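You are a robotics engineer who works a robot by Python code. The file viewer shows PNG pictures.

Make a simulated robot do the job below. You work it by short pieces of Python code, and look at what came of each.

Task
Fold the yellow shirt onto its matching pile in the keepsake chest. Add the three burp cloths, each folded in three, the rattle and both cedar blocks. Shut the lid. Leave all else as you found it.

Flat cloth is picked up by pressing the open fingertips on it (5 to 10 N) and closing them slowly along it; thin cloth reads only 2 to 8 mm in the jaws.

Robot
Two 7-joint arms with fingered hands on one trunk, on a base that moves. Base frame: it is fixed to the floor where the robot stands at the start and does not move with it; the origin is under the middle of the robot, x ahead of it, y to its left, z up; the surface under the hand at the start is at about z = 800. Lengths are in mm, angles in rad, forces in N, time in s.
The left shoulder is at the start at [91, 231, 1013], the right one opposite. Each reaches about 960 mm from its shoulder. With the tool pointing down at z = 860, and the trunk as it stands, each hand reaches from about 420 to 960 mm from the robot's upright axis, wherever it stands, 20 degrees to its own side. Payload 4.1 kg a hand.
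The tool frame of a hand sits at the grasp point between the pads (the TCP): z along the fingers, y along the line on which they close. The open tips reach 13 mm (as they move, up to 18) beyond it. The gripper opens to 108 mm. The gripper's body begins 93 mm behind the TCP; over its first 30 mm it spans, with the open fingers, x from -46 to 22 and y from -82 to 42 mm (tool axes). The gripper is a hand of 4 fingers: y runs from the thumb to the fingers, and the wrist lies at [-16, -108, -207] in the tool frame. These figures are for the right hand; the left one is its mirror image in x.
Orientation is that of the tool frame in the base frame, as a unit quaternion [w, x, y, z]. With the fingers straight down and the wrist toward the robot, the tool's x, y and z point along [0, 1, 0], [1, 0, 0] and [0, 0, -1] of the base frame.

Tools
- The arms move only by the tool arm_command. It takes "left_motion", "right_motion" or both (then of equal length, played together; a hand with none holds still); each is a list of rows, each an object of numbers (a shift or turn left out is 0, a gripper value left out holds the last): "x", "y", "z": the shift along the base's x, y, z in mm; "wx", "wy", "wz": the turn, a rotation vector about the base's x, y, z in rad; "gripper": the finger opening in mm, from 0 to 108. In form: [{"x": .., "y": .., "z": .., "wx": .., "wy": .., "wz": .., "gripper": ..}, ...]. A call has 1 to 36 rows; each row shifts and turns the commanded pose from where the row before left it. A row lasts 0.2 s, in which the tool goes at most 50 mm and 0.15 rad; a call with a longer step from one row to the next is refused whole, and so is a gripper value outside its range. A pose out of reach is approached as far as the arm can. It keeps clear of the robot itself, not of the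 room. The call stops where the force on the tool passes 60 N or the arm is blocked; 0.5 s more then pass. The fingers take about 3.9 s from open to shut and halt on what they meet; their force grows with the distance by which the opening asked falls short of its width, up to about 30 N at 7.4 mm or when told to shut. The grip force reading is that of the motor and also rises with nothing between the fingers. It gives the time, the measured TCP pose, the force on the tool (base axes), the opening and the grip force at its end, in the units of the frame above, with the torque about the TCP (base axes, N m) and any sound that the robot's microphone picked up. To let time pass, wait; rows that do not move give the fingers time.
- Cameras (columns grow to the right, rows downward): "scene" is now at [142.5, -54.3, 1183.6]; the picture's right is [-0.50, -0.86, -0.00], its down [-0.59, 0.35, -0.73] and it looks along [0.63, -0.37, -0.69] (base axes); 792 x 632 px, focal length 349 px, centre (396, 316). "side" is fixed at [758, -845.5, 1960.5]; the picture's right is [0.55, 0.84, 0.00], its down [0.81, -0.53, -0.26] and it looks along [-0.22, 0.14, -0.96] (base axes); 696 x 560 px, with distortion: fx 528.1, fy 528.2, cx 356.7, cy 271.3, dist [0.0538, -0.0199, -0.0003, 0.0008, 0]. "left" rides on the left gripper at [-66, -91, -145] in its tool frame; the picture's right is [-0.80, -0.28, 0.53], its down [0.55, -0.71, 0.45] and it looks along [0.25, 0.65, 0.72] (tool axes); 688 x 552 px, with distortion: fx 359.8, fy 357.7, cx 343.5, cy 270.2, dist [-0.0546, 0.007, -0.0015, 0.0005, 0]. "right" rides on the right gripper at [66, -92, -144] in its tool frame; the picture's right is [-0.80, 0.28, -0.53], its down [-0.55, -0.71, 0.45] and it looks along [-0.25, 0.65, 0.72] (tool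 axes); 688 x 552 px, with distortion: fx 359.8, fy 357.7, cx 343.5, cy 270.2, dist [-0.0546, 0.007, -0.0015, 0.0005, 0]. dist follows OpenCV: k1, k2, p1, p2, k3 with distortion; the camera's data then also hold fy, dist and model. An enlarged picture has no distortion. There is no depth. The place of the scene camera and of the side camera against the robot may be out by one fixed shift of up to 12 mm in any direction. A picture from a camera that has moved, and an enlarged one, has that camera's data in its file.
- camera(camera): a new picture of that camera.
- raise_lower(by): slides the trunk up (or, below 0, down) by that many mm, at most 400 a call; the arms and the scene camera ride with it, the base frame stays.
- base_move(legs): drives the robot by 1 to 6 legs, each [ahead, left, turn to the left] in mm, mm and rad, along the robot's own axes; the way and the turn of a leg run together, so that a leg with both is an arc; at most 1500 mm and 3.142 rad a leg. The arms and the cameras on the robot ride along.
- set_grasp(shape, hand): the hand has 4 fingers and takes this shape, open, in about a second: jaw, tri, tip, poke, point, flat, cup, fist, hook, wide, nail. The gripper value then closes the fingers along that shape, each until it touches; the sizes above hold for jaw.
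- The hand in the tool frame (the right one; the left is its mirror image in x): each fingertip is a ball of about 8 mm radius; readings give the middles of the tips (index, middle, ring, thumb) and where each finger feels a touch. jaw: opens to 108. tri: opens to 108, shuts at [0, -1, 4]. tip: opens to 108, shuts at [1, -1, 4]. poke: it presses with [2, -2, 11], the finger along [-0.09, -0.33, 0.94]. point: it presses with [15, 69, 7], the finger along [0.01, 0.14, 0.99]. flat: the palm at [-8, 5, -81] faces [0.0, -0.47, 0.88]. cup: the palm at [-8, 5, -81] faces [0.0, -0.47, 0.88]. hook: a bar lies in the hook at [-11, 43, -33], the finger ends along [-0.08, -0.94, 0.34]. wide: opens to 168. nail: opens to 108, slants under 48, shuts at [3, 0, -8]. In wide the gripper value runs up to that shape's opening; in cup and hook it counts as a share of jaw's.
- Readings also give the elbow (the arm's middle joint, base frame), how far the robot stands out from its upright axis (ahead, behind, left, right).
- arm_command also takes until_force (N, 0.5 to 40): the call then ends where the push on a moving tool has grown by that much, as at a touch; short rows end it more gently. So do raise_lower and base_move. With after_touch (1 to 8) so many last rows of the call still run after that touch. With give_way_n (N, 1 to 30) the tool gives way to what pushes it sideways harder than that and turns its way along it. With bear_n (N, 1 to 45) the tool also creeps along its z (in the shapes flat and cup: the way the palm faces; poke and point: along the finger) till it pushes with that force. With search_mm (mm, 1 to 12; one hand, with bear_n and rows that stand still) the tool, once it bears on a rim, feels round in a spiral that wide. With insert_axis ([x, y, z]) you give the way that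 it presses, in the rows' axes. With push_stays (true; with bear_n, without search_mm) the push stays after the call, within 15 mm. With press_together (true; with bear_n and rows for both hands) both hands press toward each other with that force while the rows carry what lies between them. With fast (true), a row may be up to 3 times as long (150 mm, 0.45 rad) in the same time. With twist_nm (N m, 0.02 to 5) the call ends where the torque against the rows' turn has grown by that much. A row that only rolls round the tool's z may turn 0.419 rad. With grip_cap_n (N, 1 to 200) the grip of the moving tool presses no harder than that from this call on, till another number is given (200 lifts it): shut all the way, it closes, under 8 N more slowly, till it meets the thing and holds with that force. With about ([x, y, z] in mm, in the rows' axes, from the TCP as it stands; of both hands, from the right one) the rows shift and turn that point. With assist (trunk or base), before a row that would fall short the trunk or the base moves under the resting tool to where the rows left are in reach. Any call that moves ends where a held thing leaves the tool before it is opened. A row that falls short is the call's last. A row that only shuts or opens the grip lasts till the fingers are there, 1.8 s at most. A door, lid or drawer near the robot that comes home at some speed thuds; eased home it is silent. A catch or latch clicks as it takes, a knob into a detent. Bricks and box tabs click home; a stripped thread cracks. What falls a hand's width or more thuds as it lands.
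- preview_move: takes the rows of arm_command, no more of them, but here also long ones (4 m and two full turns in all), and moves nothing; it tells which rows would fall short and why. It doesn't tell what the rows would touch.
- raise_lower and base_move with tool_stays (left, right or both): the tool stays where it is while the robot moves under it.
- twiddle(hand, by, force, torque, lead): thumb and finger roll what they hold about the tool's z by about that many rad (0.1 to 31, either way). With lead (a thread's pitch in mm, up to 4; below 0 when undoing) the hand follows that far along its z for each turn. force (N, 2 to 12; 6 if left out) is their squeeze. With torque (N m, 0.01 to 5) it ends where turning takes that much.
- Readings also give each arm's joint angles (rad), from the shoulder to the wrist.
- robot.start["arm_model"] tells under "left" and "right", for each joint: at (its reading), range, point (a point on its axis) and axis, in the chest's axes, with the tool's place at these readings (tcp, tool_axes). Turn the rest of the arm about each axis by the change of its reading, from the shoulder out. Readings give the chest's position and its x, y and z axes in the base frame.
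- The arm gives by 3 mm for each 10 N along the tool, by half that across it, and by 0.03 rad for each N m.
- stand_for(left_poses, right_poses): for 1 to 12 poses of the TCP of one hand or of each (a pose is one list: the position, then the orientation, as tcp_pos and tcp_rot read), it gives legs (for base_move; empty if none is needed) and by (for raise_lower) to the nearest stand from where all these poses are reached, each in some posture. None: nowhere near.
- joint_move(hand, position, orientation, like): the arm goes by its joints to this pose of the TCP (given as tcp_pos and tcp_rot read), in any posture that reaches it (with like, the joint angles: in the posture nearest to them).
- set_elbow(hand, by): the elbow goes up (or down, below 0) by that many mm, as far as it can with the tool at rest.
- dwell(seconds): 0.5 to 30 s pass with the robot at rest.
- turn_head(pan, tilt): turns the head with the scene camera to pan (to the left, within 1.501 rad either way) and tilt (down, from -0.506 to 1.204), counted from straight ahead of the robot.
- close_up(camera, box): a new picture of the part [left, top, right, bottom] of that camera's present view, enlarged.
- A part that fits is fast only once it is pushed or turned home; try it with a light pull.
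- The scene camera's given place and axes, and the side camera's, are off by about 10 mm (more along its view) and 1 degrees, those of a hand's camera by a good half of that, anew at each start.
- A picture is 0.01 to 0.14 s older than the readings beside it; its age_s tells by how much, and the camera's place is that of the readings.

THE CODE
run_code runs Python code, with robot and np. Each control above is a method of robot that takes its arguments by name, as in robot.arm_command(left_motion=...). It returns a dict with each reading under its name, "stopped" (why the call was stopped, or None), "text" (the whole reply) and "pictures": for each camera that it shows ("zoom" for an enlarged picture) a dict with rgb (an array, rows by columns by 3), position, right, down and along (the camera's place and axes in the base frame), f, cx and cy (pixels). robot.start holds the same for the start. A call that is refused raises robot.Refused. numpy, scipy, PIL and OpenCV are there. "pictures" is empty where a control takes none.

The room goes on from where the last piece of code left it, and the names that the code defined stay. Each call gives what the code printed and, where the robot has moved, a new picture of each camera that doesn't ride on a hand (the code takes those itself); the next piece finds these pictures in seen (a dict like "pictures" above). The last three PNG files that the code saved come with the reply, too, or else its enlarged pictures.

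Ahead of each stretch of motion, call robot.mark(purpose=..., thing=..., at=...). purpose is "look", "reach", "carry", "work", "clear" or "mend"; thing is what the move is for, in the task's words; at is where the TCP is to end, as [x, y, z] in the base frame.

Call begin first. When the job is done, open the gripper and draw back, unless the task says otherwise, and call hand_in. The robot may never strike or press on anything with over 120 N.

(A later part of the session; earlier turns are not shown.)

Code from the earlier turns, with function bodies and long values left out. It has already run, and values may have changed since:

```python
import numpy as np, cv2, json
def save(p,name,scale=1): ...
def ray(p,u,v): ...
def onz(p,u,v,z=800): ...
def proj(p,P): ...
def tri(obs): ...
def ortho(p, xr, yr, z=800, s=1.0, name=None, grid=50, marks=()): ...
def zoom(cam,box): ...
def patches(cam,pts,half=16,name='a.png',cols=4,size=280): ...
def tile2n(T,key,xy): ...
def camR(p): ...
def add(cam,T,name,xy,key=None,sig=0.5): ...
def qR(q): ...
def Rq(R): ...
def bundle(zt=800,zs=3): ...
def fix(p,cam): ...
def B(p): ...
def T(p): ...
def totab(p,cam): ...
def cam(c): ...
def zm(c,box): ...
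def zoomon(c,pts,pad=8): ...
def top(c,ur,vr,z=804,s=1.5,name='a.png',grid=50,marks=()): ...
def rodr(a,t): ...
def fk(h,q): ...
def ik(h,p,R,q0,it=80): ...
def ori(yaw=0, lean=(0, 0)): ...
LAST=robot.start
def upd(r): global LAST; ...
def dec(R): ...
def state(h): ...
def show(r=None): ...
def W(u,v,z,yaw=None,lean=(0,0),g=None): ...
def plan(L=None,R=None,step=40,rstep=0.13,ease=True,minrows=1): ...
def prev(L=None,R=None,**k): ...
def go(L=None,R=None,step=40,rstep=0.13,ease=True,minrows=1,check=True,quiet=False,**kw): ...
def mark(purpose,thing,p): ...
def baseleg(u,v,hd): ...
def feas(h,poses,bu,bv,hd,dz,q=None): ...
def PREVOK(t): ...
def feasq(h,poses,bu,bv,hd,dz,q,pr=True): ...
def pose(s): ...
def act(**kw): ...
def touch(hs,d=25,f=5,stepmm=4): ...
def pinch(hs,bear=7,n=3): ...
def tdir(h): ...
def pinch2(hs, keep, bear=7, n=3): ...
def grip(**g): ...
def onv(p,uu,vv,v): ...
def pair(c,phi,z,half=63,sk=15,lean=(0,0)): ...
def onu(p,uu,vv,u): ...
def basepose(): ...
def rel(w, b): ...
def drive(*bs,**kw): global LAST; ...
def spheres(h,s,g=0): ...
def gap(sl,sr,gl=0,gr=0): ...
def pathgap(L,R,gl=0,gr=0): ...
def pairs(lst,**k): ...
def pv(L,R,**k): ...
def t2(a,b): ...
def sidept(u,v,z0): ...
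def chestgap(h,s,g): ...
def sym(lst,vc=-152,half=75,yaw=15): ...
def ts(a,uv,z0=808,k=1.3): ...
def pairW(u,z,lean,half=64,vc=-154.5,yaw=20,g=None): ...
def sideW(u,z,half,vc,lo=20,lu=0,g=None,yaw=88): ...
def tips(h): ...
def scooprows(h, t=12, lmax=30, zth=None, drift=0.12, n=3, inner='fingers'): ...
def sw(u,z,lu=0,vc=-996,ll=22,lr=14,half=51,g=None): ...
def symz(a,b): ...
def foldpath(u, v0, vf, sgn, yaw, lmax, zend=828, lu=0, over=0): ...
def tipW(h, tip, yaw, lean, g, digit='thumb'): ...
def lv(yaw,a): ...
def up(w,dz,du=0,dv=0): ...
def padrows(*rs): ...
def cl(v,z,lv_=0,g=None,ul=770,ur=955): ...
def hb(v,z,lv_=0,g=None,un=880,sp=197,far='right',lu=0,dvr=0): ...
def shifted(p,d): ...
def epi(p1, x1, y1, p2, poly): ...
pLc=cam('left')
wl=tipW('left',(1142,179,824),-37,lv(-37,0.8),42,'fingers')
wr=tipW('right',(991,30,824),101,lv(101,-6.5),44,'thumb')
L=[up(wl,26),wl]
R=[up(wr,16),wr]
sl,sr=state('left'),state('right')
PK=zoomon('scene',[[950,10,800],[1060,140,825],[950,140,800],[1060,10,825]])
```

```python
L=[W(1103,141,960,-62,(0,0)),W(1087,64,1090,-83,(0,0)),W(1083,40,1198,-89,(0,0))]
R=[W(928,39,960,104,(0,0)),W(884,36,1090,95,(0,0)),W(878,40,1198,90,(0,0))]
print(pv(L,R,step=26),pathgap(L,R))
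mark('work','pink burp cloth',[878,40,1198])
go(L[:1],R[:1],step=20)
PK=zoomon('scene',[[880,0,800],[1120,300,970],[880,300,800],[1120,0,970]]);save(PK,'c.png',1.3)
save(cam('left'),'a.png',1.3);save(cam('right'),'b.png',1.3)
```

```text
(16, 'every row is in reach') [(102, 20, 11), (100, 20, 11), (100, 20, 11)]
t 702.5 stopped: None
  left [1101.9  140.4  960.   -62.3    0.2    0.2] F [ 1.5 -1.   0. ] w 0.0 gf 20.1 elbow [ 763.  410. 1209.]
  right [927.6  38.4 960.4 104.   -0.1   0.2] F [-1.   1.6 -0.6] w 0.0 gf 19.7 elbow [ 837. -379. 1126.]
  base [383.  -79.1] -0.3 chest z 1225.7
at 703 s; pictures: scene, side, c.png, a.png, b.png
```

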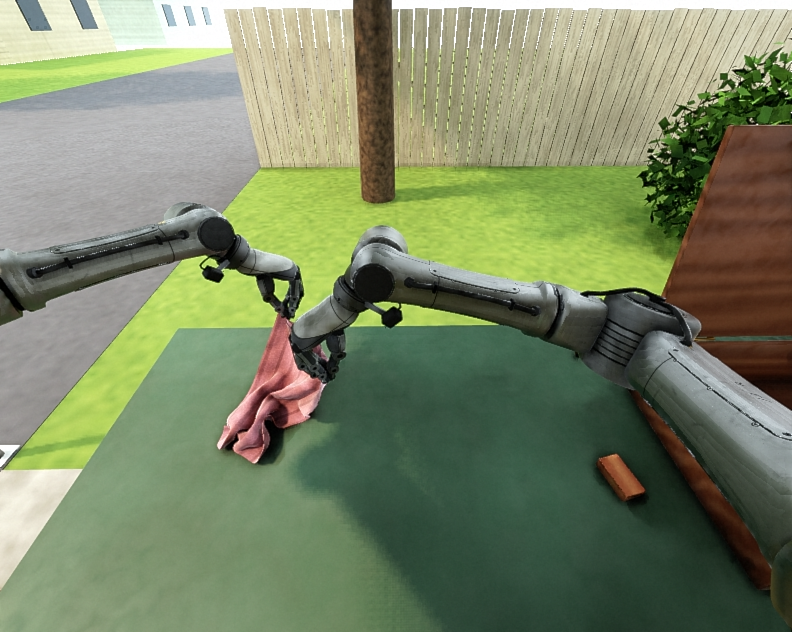

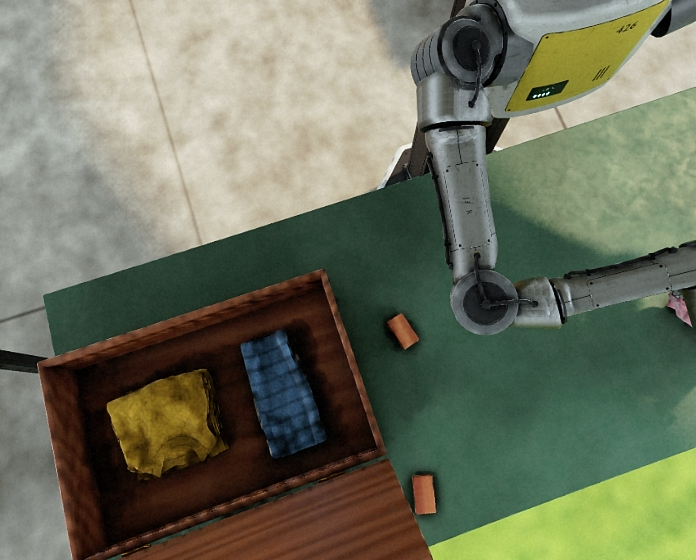

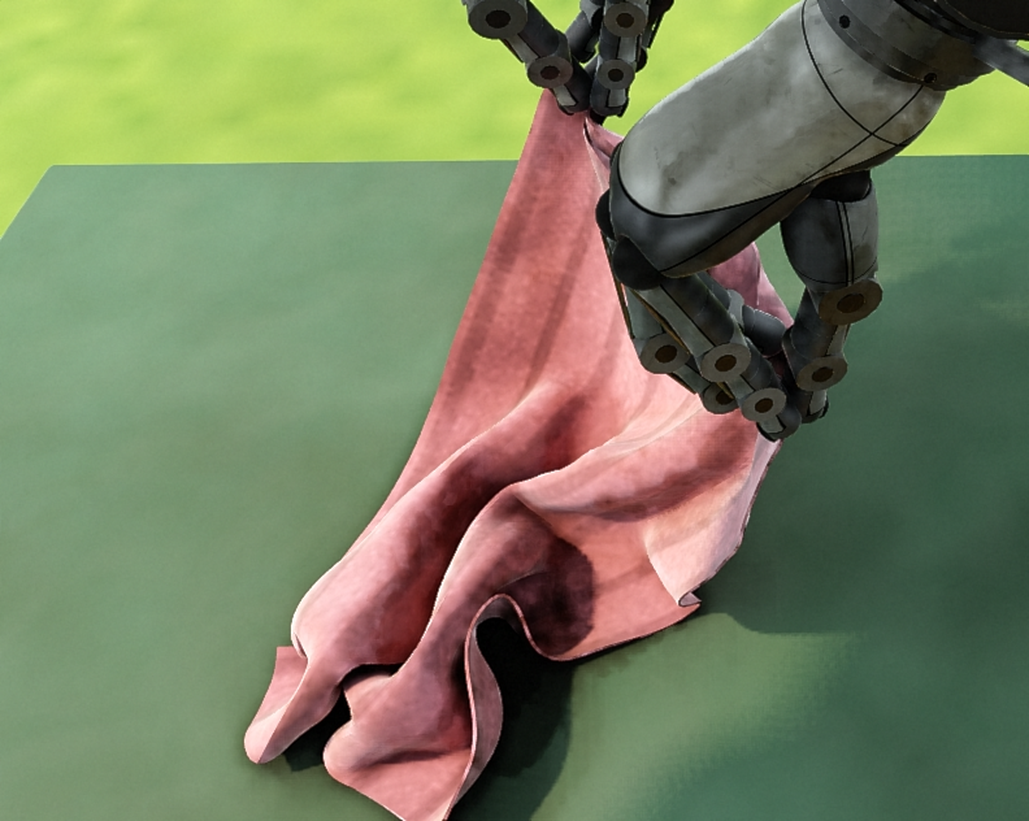

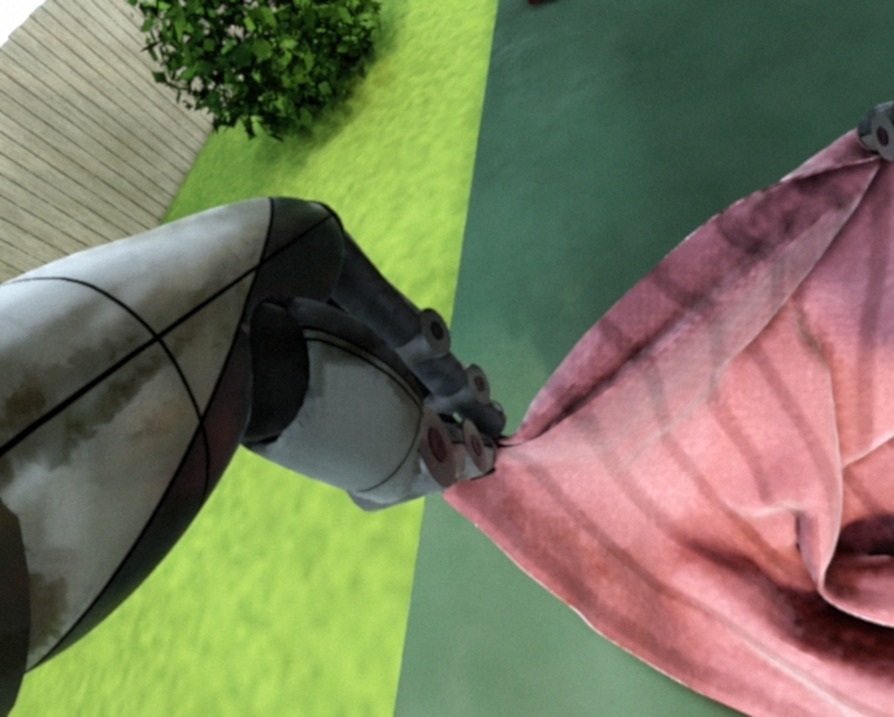

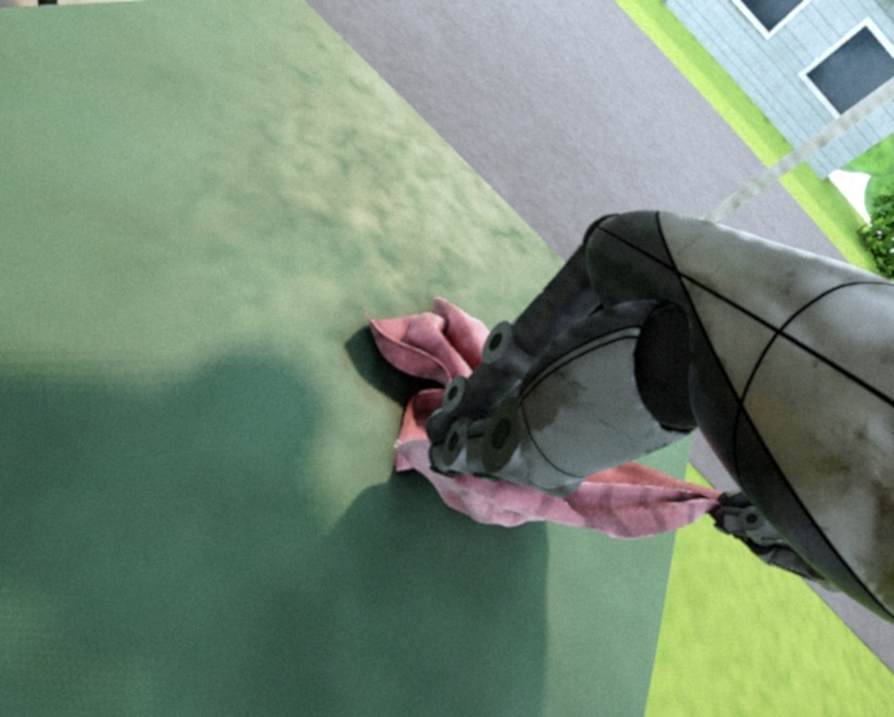

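```python
L=[W(1088,64,1090,-83,(0,0)),W(1084,40,1200,-89,(0,0))]
R=[W(883,36,1090,95,(0,0)),W(876,40,1200,90,(0,0))]
go(L,R,step=26)
PK=zoomon('scene',[[850,-40,800],[1120,140,1210],[850,140,800],[1120,-40,1210],[850,-40,1210]]);save(PK,'c.png',1.4)
pLc=cam('left');pRc=cam('right');save(pLc,'a.png',1.3);save(pRc,'b.png',1.3)
```

```text
t 705.6 stopped: None
  left [1085.3   40.1 1200.2  -88.7   -0.2    0.1] F [ 1.3 -1.  -0.1] w 0.0 gf 3.0 elbow [ 814.  326. 1317.]
  right [ 876.5   40.3 1199.4   90.2    0.2    0.3] F [-1.3  0.2 -1. ] w 0.0 gf 20.0 elbow [ 854. -379. 1267.]
  base [383.  -79.1] -0.3 chest z 1224.9
at 707 s; pictures: scene, side, c.png, a.png, b.png
```

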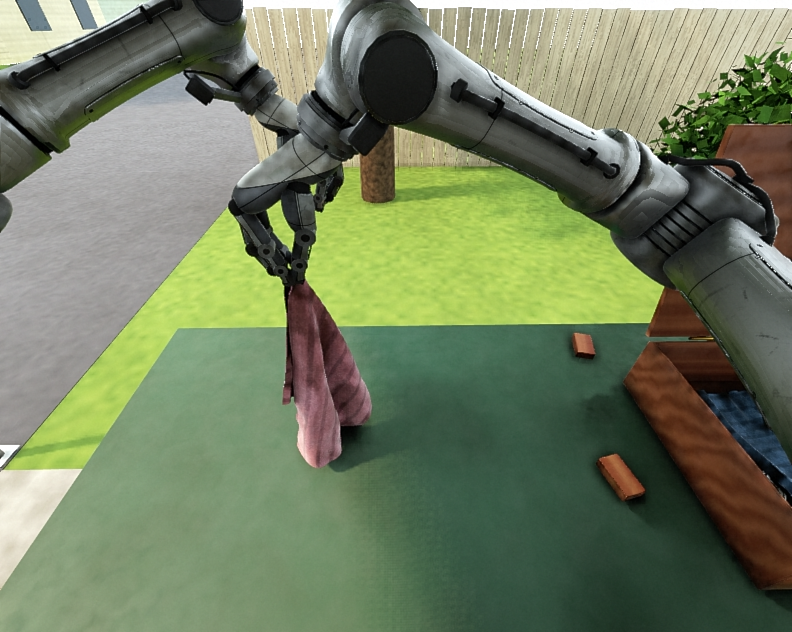

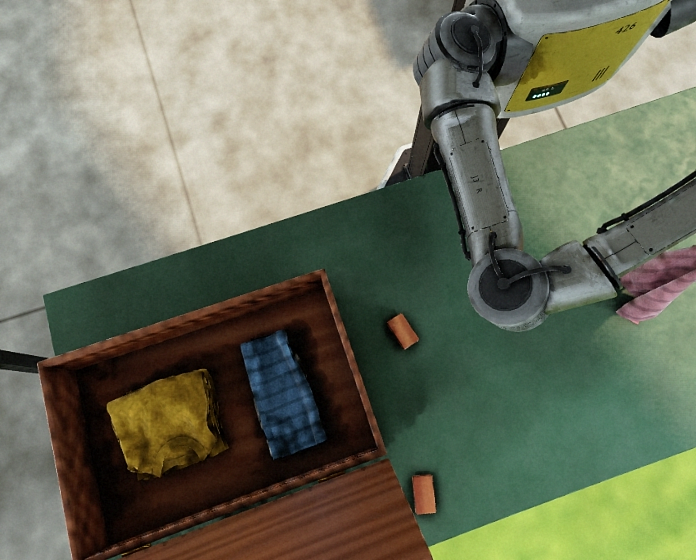

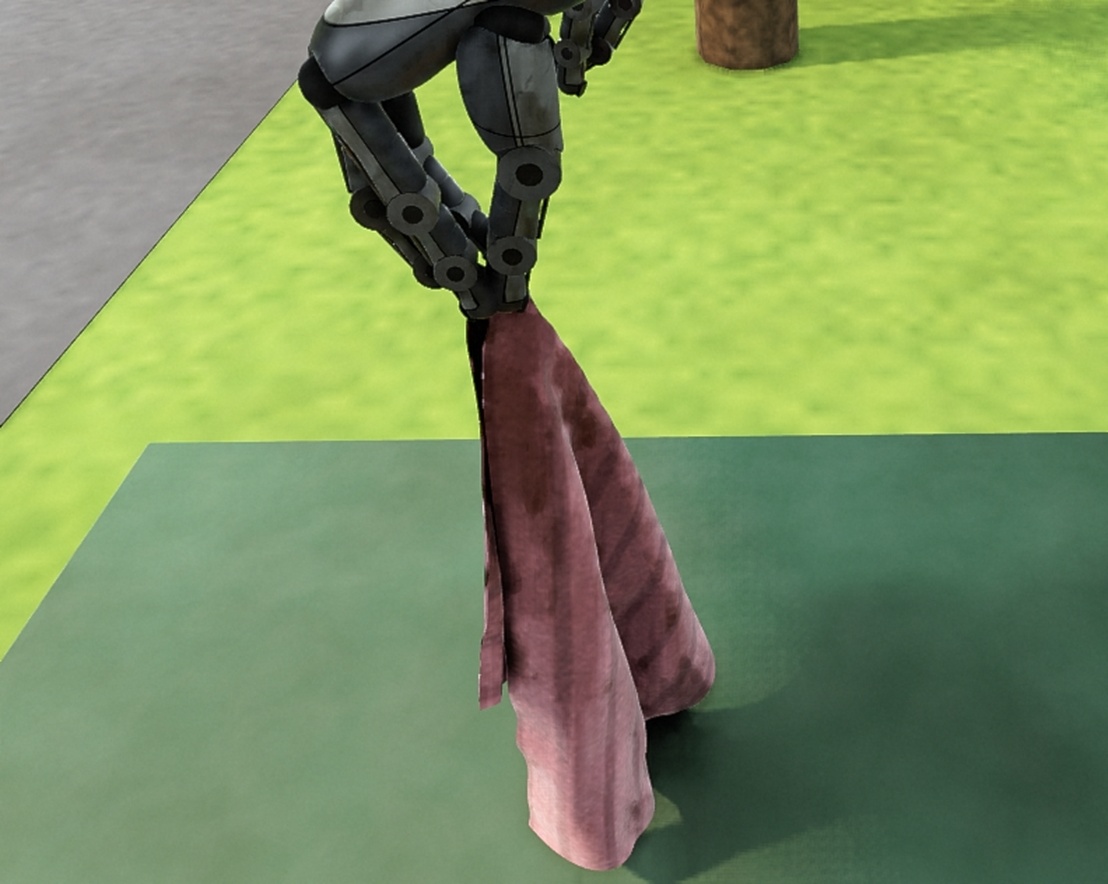

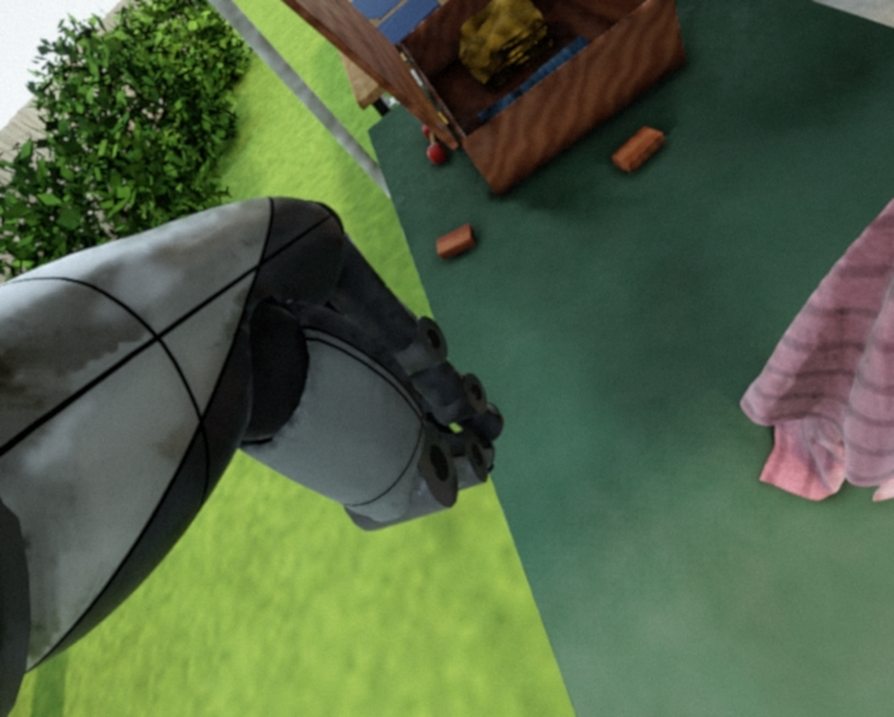

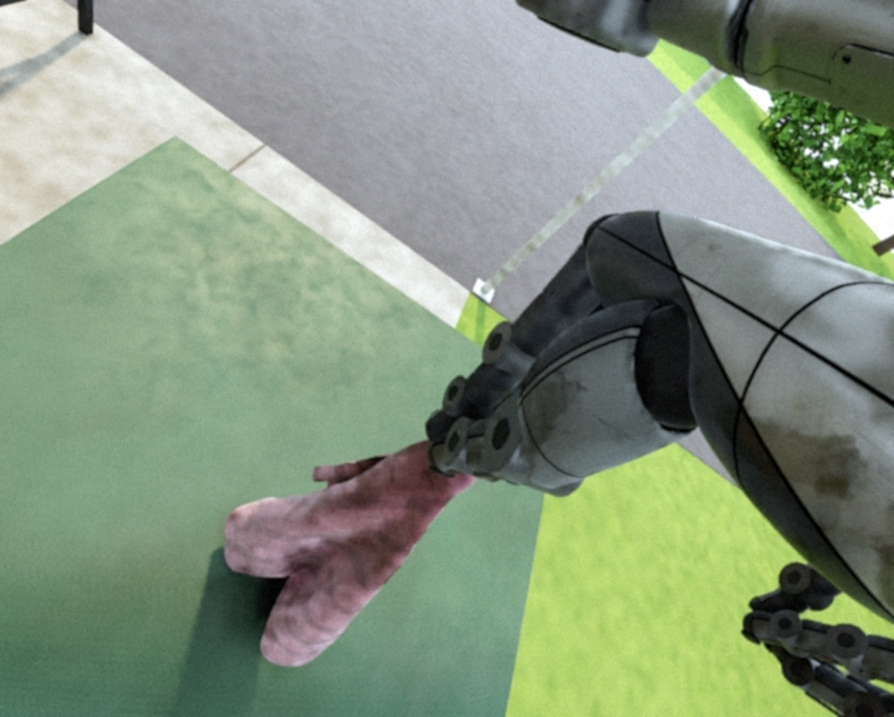

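```python
pa=zm('scene',[255,340,335,430]);save(pa,'a.png',1.3)
pb=zm('right',[200,320,320,420]);save(pb,'b.png',1.4)
pc=zm('left',[560,140,688,400]);save(pc,'c.png',1.4)
print('A',tri([(PK,480/1.4,708/1.4),(pRc,314/1.3,478/1.3)]),tri([(PK,500/1.4,703/1.4),(pRc,314/1.3,478/1.3)]))
```

```text
A (array([877.4609579 ,  96.90198187, 922.12451439]), [5.3, 5.3]) (array([874.73562589,  87.71838633, 933.33674683]), [10.0, 10.0])
at 710 s; pictures: a.png, b.png, c.png
```

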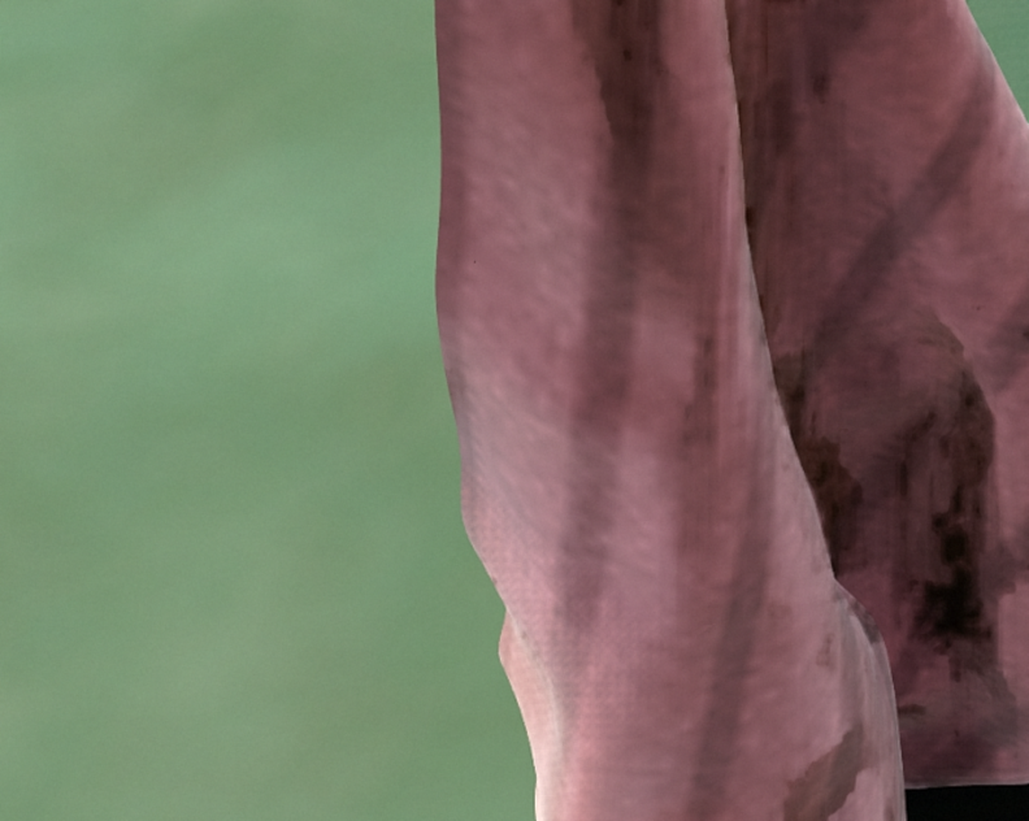

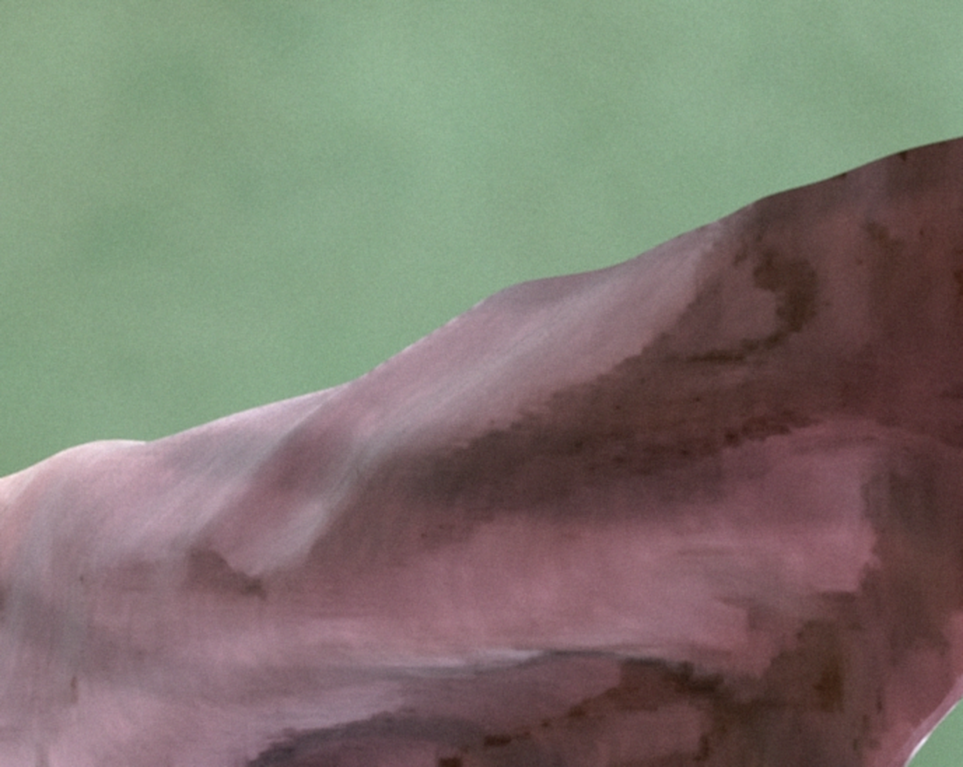

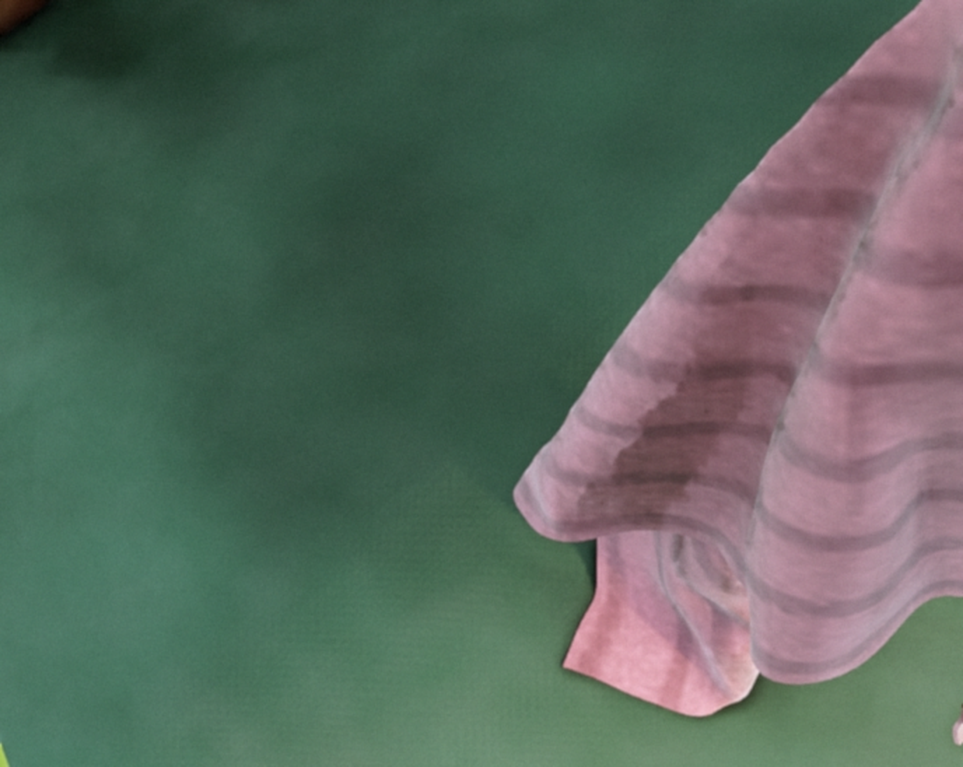

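```python
PK=zm('scene',[240,260,420,490]);save(PK,'c.png',1.4)
pLc=cam('left');pRc=cam('right');save(pLc,'a.png',1.3)
pD=zm('side',[596,220,696,350]);save(pD,'b.png',1.3)
```

```text
at 710 s; pictures: c.png, a.png, b.png
```

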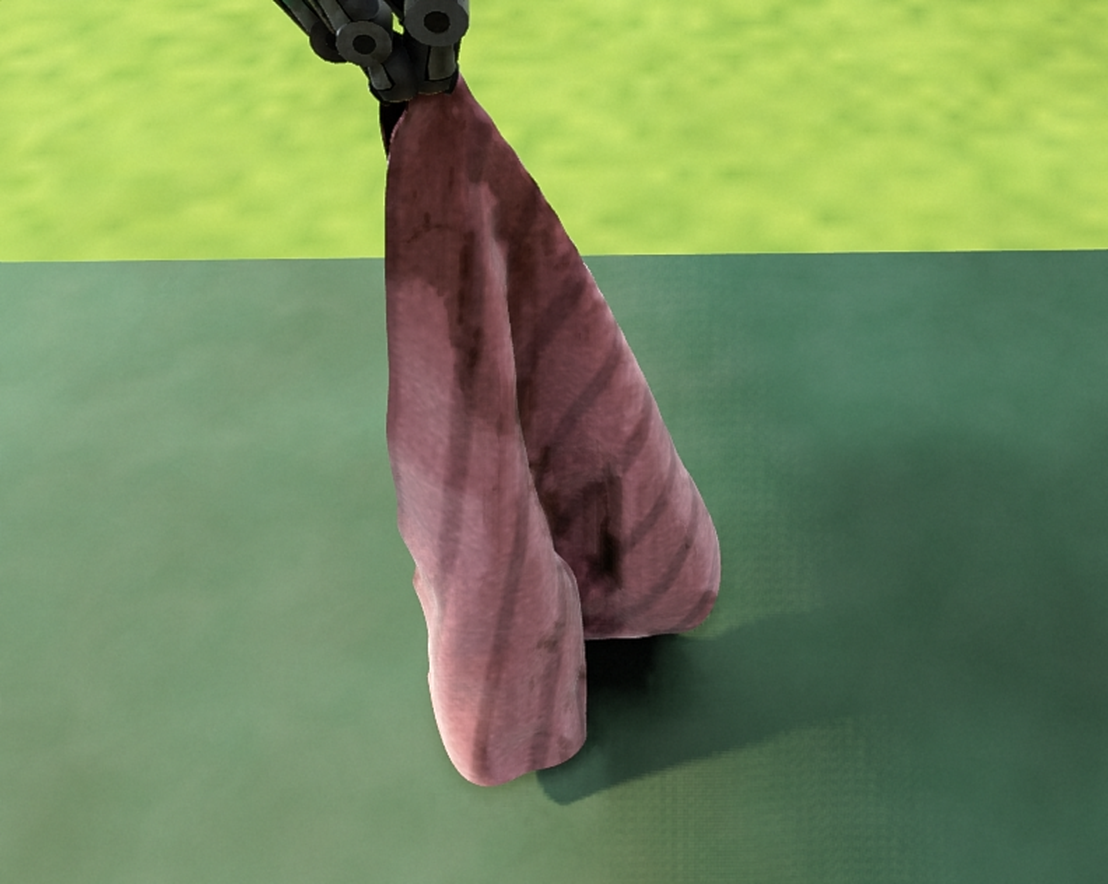

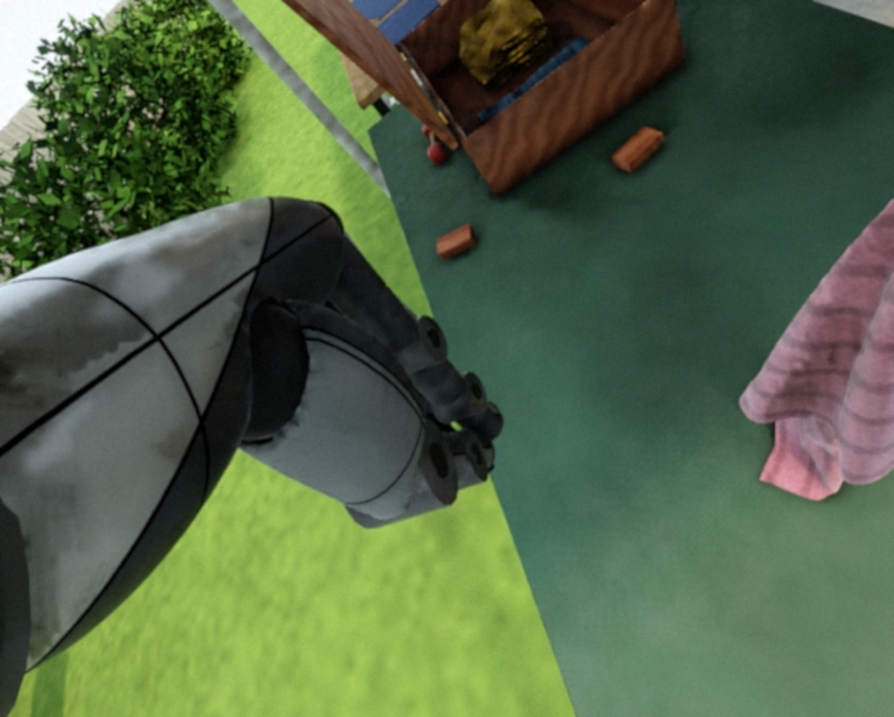

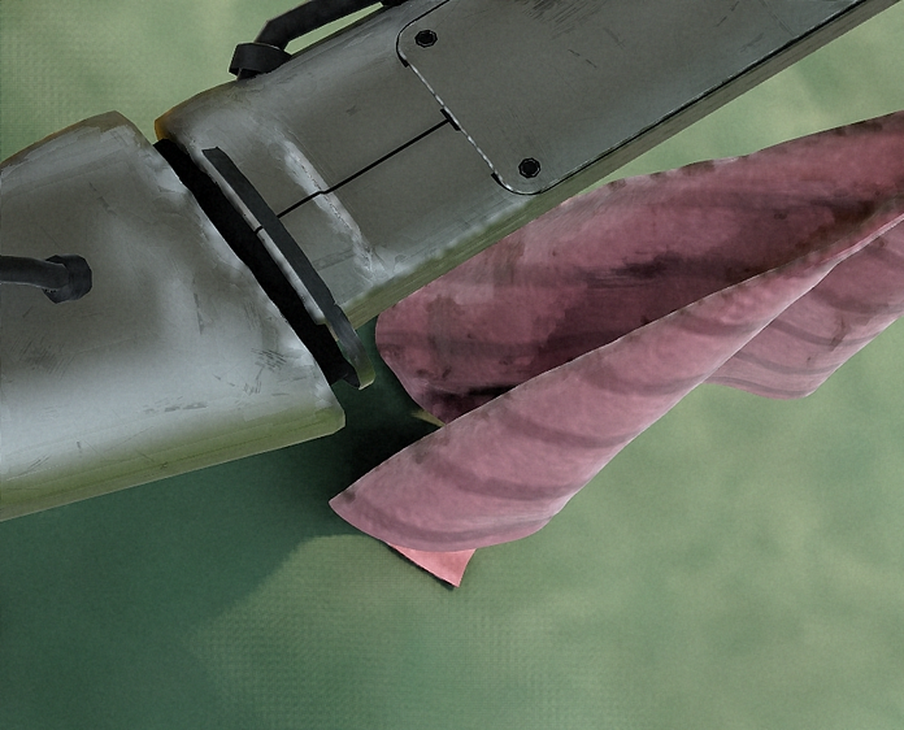

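```python
L=[W(1055,170,1140,-90,(0,10),g=60),W(945,255,1010,-92,(0,25),g=60)]
print(pv(L,None),[gap(w['s'],state('right'),60,0) for w in L])
feasq('left',L,*basepose(),239,np.array(LAST['left_joint angles']))
mark('mend','pink burp cloth',[945,255,1010])
go(L,None,step=36)
pLc=cam('left');save(pLc,'a.png',1.6)
```

```text
(10, 'every row is in reach') [(137, 2, 9), (202, 2, 8)]
    [1055.  170. 1140.  -90.    0.   10.] 0.5 [ 1.18  1.03 -0.63  1.41  2.08 -1.51 -0.87] elbow [ 759.  412. 1224.]
    [ 945.  255. 1010.  -92.    0.   25.] 0.48 [ 0.52  1.06 -0.14  1.63  2.17 -1.53 -1.11] elbow [ 630.  477. 1089.]
t 713.0 stopped: None
  left [ 944.3  254.9 1009.6  -92.3   -0.    24.9] F [ 0.2 -1.  -0.1] w 59.5 gf 0.1 elbow [ 630.  507. 1207.]
  right [ 876.6   40.4 1200.1   90.2    0.1    0.4] F [-1.   1.7  0. ] w 0.0 gf 20.0 elbow [ 854. -380. 1267.]
  base [383.  -79.2] -0.3 chest z 1225.4
at 713 s; pictures: scene, side, a.png
```

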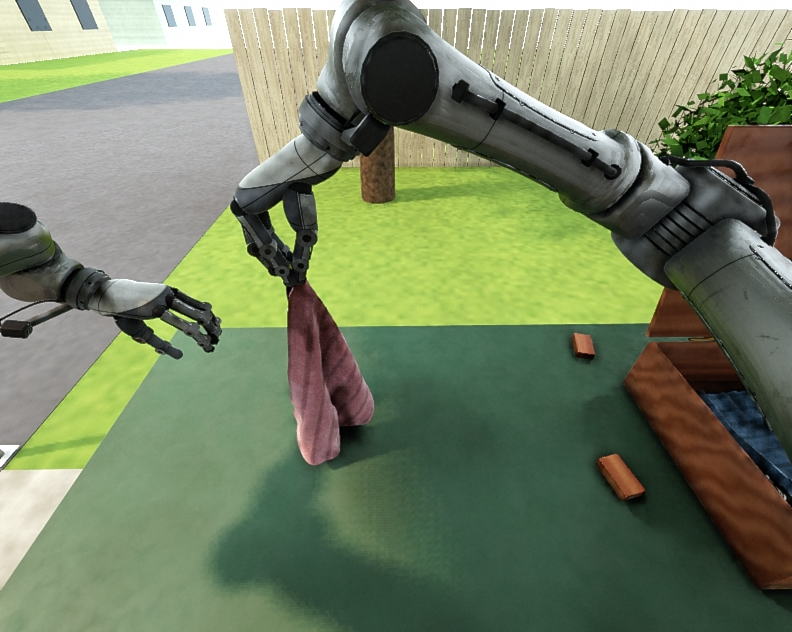

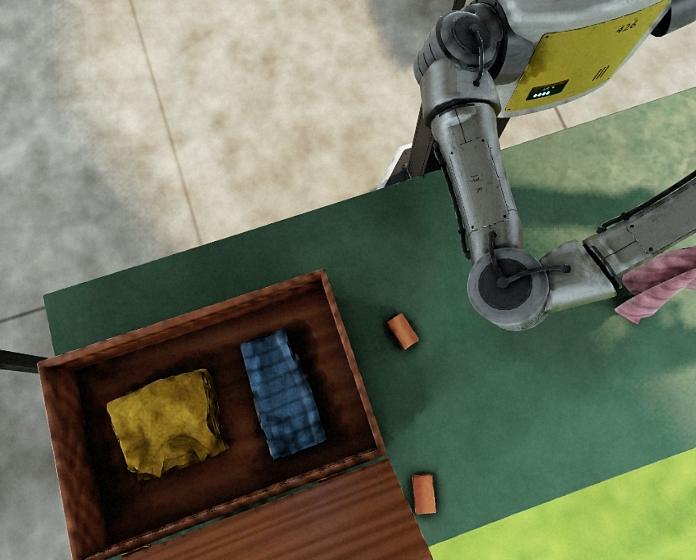

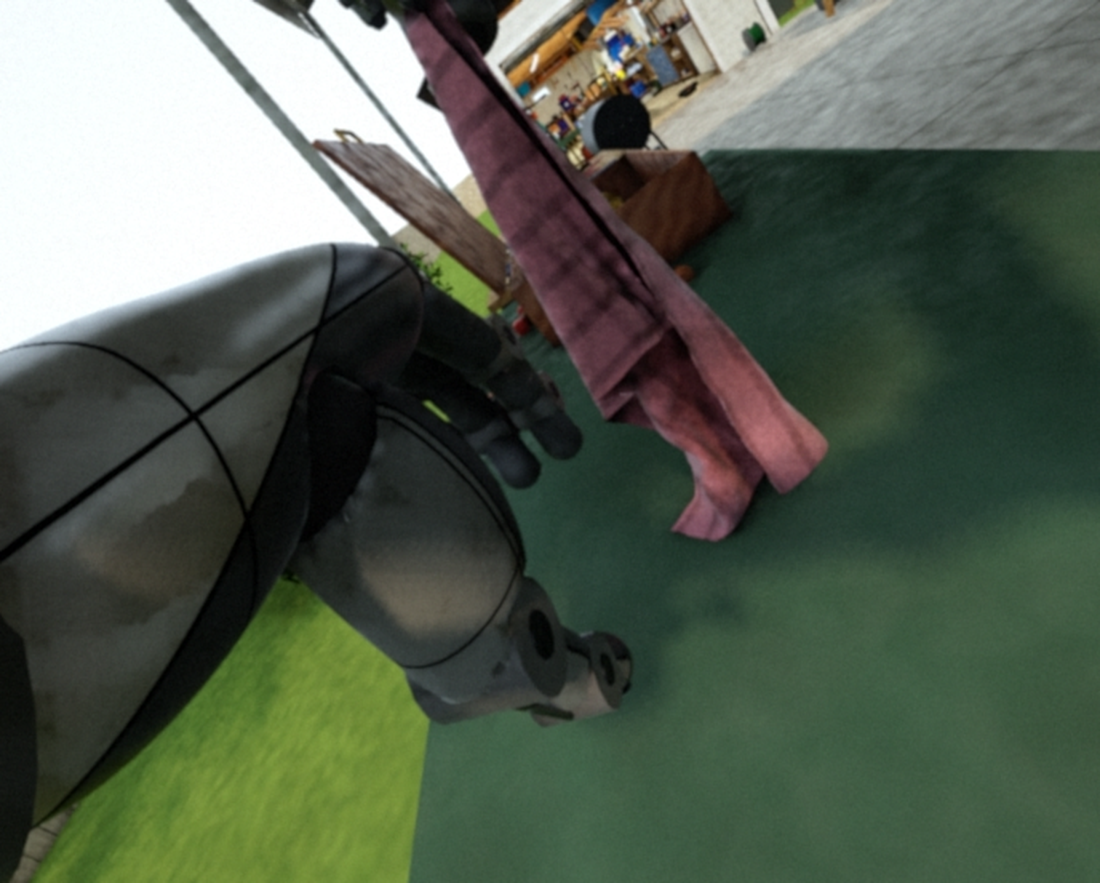

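```python
pa=zm('left',[330,130,530,350]);save(pa,'a.png',1.6)
pb=zm('left',[230,0,430,200]);save(pb,'b.png',1.4)
pRc=cam('right');save(pRc,'c.png',1.3)
print(pa['position'])
```

```text
[ 884.88598527  395.74357877 1103.22093106]
at 714 s; pictures: a.png, b.png, c.png
```

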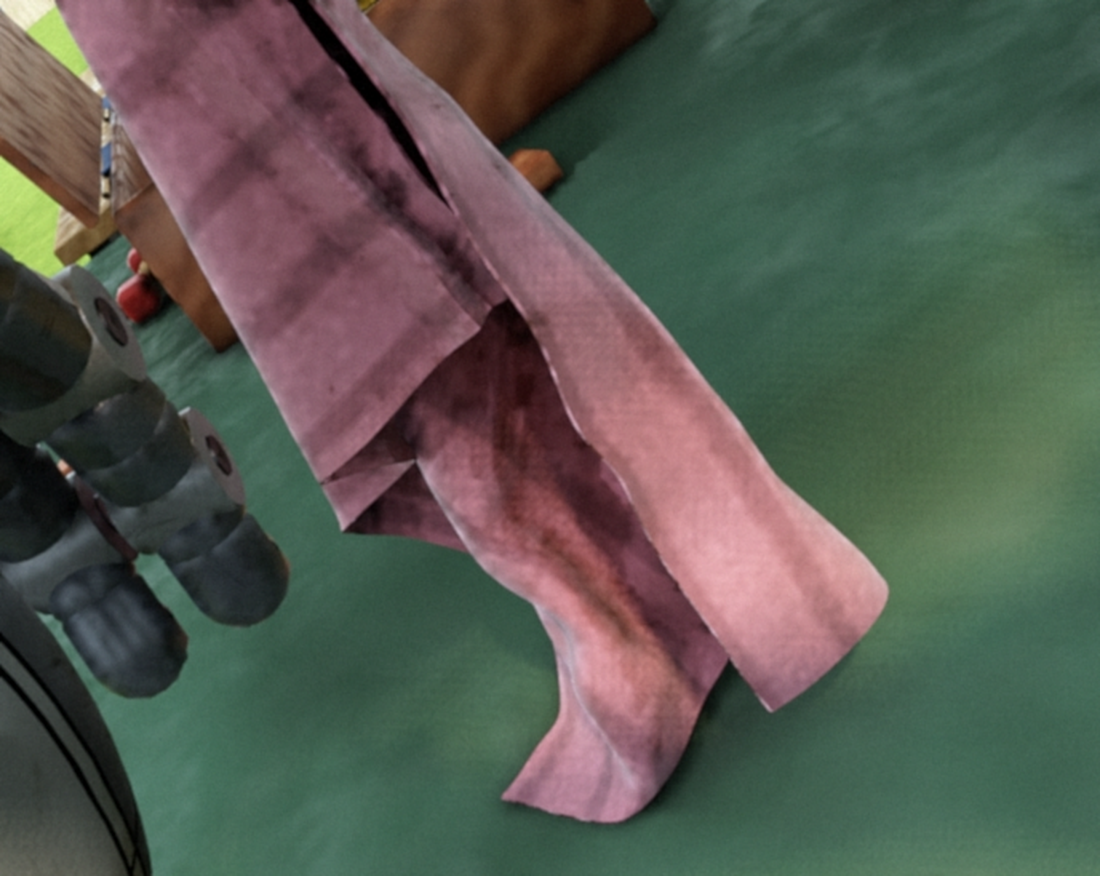

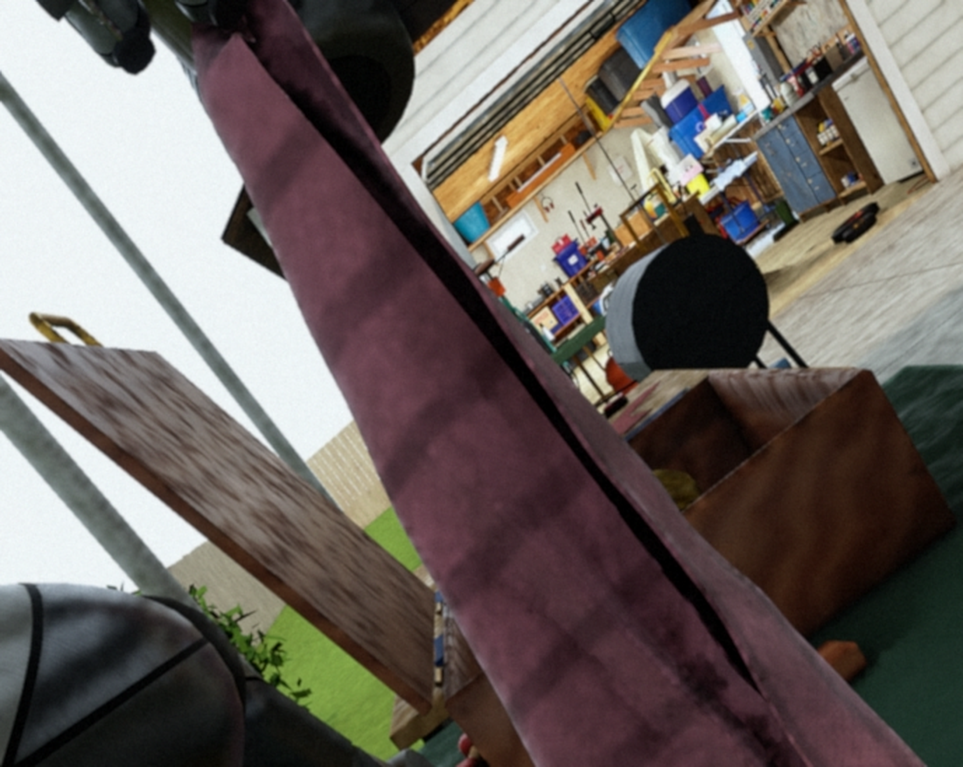

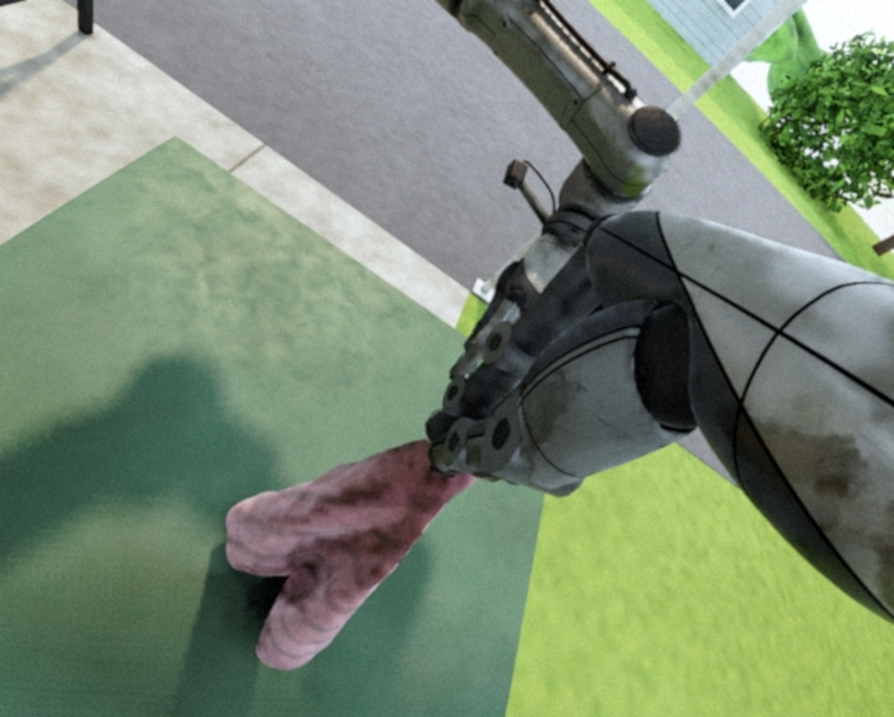

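```python
print('hinge',tri([(pa,325/1.6,482/1.6),(pc,757/1.4,672/1.4)]),tri([(pa,325/1.6,482/1.6),(pD,810/1.3,395/1.3)]))
print('farlobe',tri([(pa,345/1.6,530/1.6),(pc,515/1.4,495/1.4),(pD,331/1.3,500/1.3)]),tri([(PK,715/1.4,600/1.4),(pD,331/1.3,500/1.3)]))
print('valley',tri([(pa,415/1.6,460/1.6),(pc,665/1.4,532/1.4)]))
print('C',tri([(pa,503/1.6,797/1.6),(pc,564/1.4,665/1.4),(pD,458/1.3,586/1.3)]))
print('nearlobe',tri([(pa,885/1.6,590/1.6),(PK,485/1.4,783/1.4)]))
for nm,(x,y) in (('A',(508,298)),('Acrease',(480,325)),('D',(770,710))):
    print(nm,[onv(pa,x/1.6,y/1.6,v).round() for v in (40,55,70,85)])
print('Dedge',epi(pa,585/1.6,440/1.6,PK,[np.array(q)/1.4 for q in ((386,250),(388,440),(400,525),(415,570),(430,680))]))
```

```text
hinge (array([934.34685522,  64.104803  , 961.33267923]), [2.2, 2.2]) (array([936.00437122,  69.39591012, 964.46502072]), [4.6, 4.6])
farlobe (array([938.63309919, -50.00434264, 885.52482668]), [17.2, 11.2, 21.5]) (array([919.20108204, -42.86246031, 855.24695692]), [1.4, 1.4])
valley (array([917.64938671,   9.10152882, 926.25868507]), [3.1, 3.1])
C (array([961.45694492,  10.95650839, 808.23943889]), [2.0, 1.8, 2.9])
nearlobe (array([833.51145156,  60.76133998, 838.2908132 ]), [4.3, 4.3])
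A [array([867.,  40., 964.]), array([868.,  55., 970.]), array([869.,  70., 976.]), array([870.,  85., 982.])]
Acrease [array([877.,  40., 963.]), array([878.,  55., 969.]), array([878.,  70., 974.]), array([878.,  85., 980.])]
D [array([873.,  40., 803.]), array([873.,  55., 816.]), array([874.,  70., 829.]), array([874.,  85., 841.])]
Dedge (array([873.2,  78.5, 936.7]), 0.2)
at 714 s; pictures: none, as the robot has not moved
```

```python
def zdir(w): return ori(w['s'][3],w['s'][4:])[:,2]
def back(w,d):
    z=zdir(w);return up(w,-d*z[2],-d*z[0],-d*z[1])
for az,ln in ((37,60),(30,58),(45,60),(30,50)):
    wg=W(855,66,856,az-90,(ln*np.cos(np.radians(az)),ln*np.sin(np.radians(az))),g=50)
    Lp=[W(960,215,960,-75,(22,32),g=50),back(wg,85),wg]
    print(az,ln,pv(Lp,None))
    feasq('left',Lp,*basepose(),239,np.array(LAST['left_joint angles']))
    P,rr=spheres('left',wg['s'],50);print('lowest',(P[:,2]-rr).min().round(),gap(wg['s'],state('right'),50,0))
```

```text
37 60 (15, 'every row is in reach')
    [960. 215. 960. -75.  22.  32.] 0.44 [ 0.59  0.9  -0.24  1.41  2.14 -1.57 -0.73] elbow [ 669.  434. 1054.]
    [913.78928441 110.30090337 898.5        -53.          47.9181306   36.10890139] 0.55 [ 0.54  0.77 -0.4   1.52  2.04 -1.45 -0.09] elbow [ 667.  399. 1008.]
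    [855.          66.         856.         -53.          47.9181306   36.10890139] 0.68 [ 0.39  0.74 -0.44  1.71  1.94 -1.33 -0.05] elbow [623. 397. 972.]
lowest 821.0 (226, 20, 0)
30 58 (14, 'every row is in reach')
    [960. 215. 960. -75.  22.  32.] 0.44 [ 0.59  0.9  -0.24  1.41  2.14 -1.57 -0.73] elbow [ 669.  434. 1054.]
    [917.42665157 102.04204409 901.04313746 -60.          50.22947342  29.        ] 0.5 [ 0.64  0.77 -0.51  1.45  2.08 -1.5  -0.17] elbow [ 696.  389. 1027.]
    [855.          66.         856.         -60.          50.22947342  29.        ] 0.63 [ 0.48  0.76 -0.53  1.66  1.99 -1.38 -0.13] elbow [650. 395. 989.]
lowest 821.0 (220, 20, 4)
45 60 (15, 'every row is in reach')
    [960. 215. 960. -75.  22.  32.] 0.44 [ 0.59  0.9  -0.24  1.41  2.14 -1.57 -0.73] elbow [ 669.  434. 1054.]
    [907.05165703 118.05165703 898.5        -45.          42.42640687  42.42640687] 0.65 [ 0.42  0.78 -0.31  1.65  1.97 -1.36  0.01] elbow [630. 411. 991.]
    [855.          66.         856.         -45.          42.42640687  42.42640687] 0.7 [ 0.3   0.73 -0.37  1.81  1.86 -1.24  0.05] elbow [591. 401. 958.]
lowest 821.0 (227, 20, 0)
30 50 (13, 'every row is in reach')
    [960. 215. 960. -75.  22.  32.] 0.44 [ 0.59  0.9  -0.24  1.41  2.14 -1.57 -0.73] elbow [ 669.  434. 1054.]
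    [911.39018559  98.55688883 910.63694682 -60.          43.30127019  25.        ] 0.6 [ 0.63  0.84 -0.53  1.62  2.01 -1.41 -0.14] elbow [ 687.  409. 1039.]
    [855.          66.         856.         -60.          43.30127019  25.        ] 0.72 [ 0.49  0.81 -0.58  1.77  1.91 -1.29 -0.12] elbow [ 648.  411. 1004.]
lowest 823.0 (206, 20, 0)
at 714 s; pictures: scene, side
```

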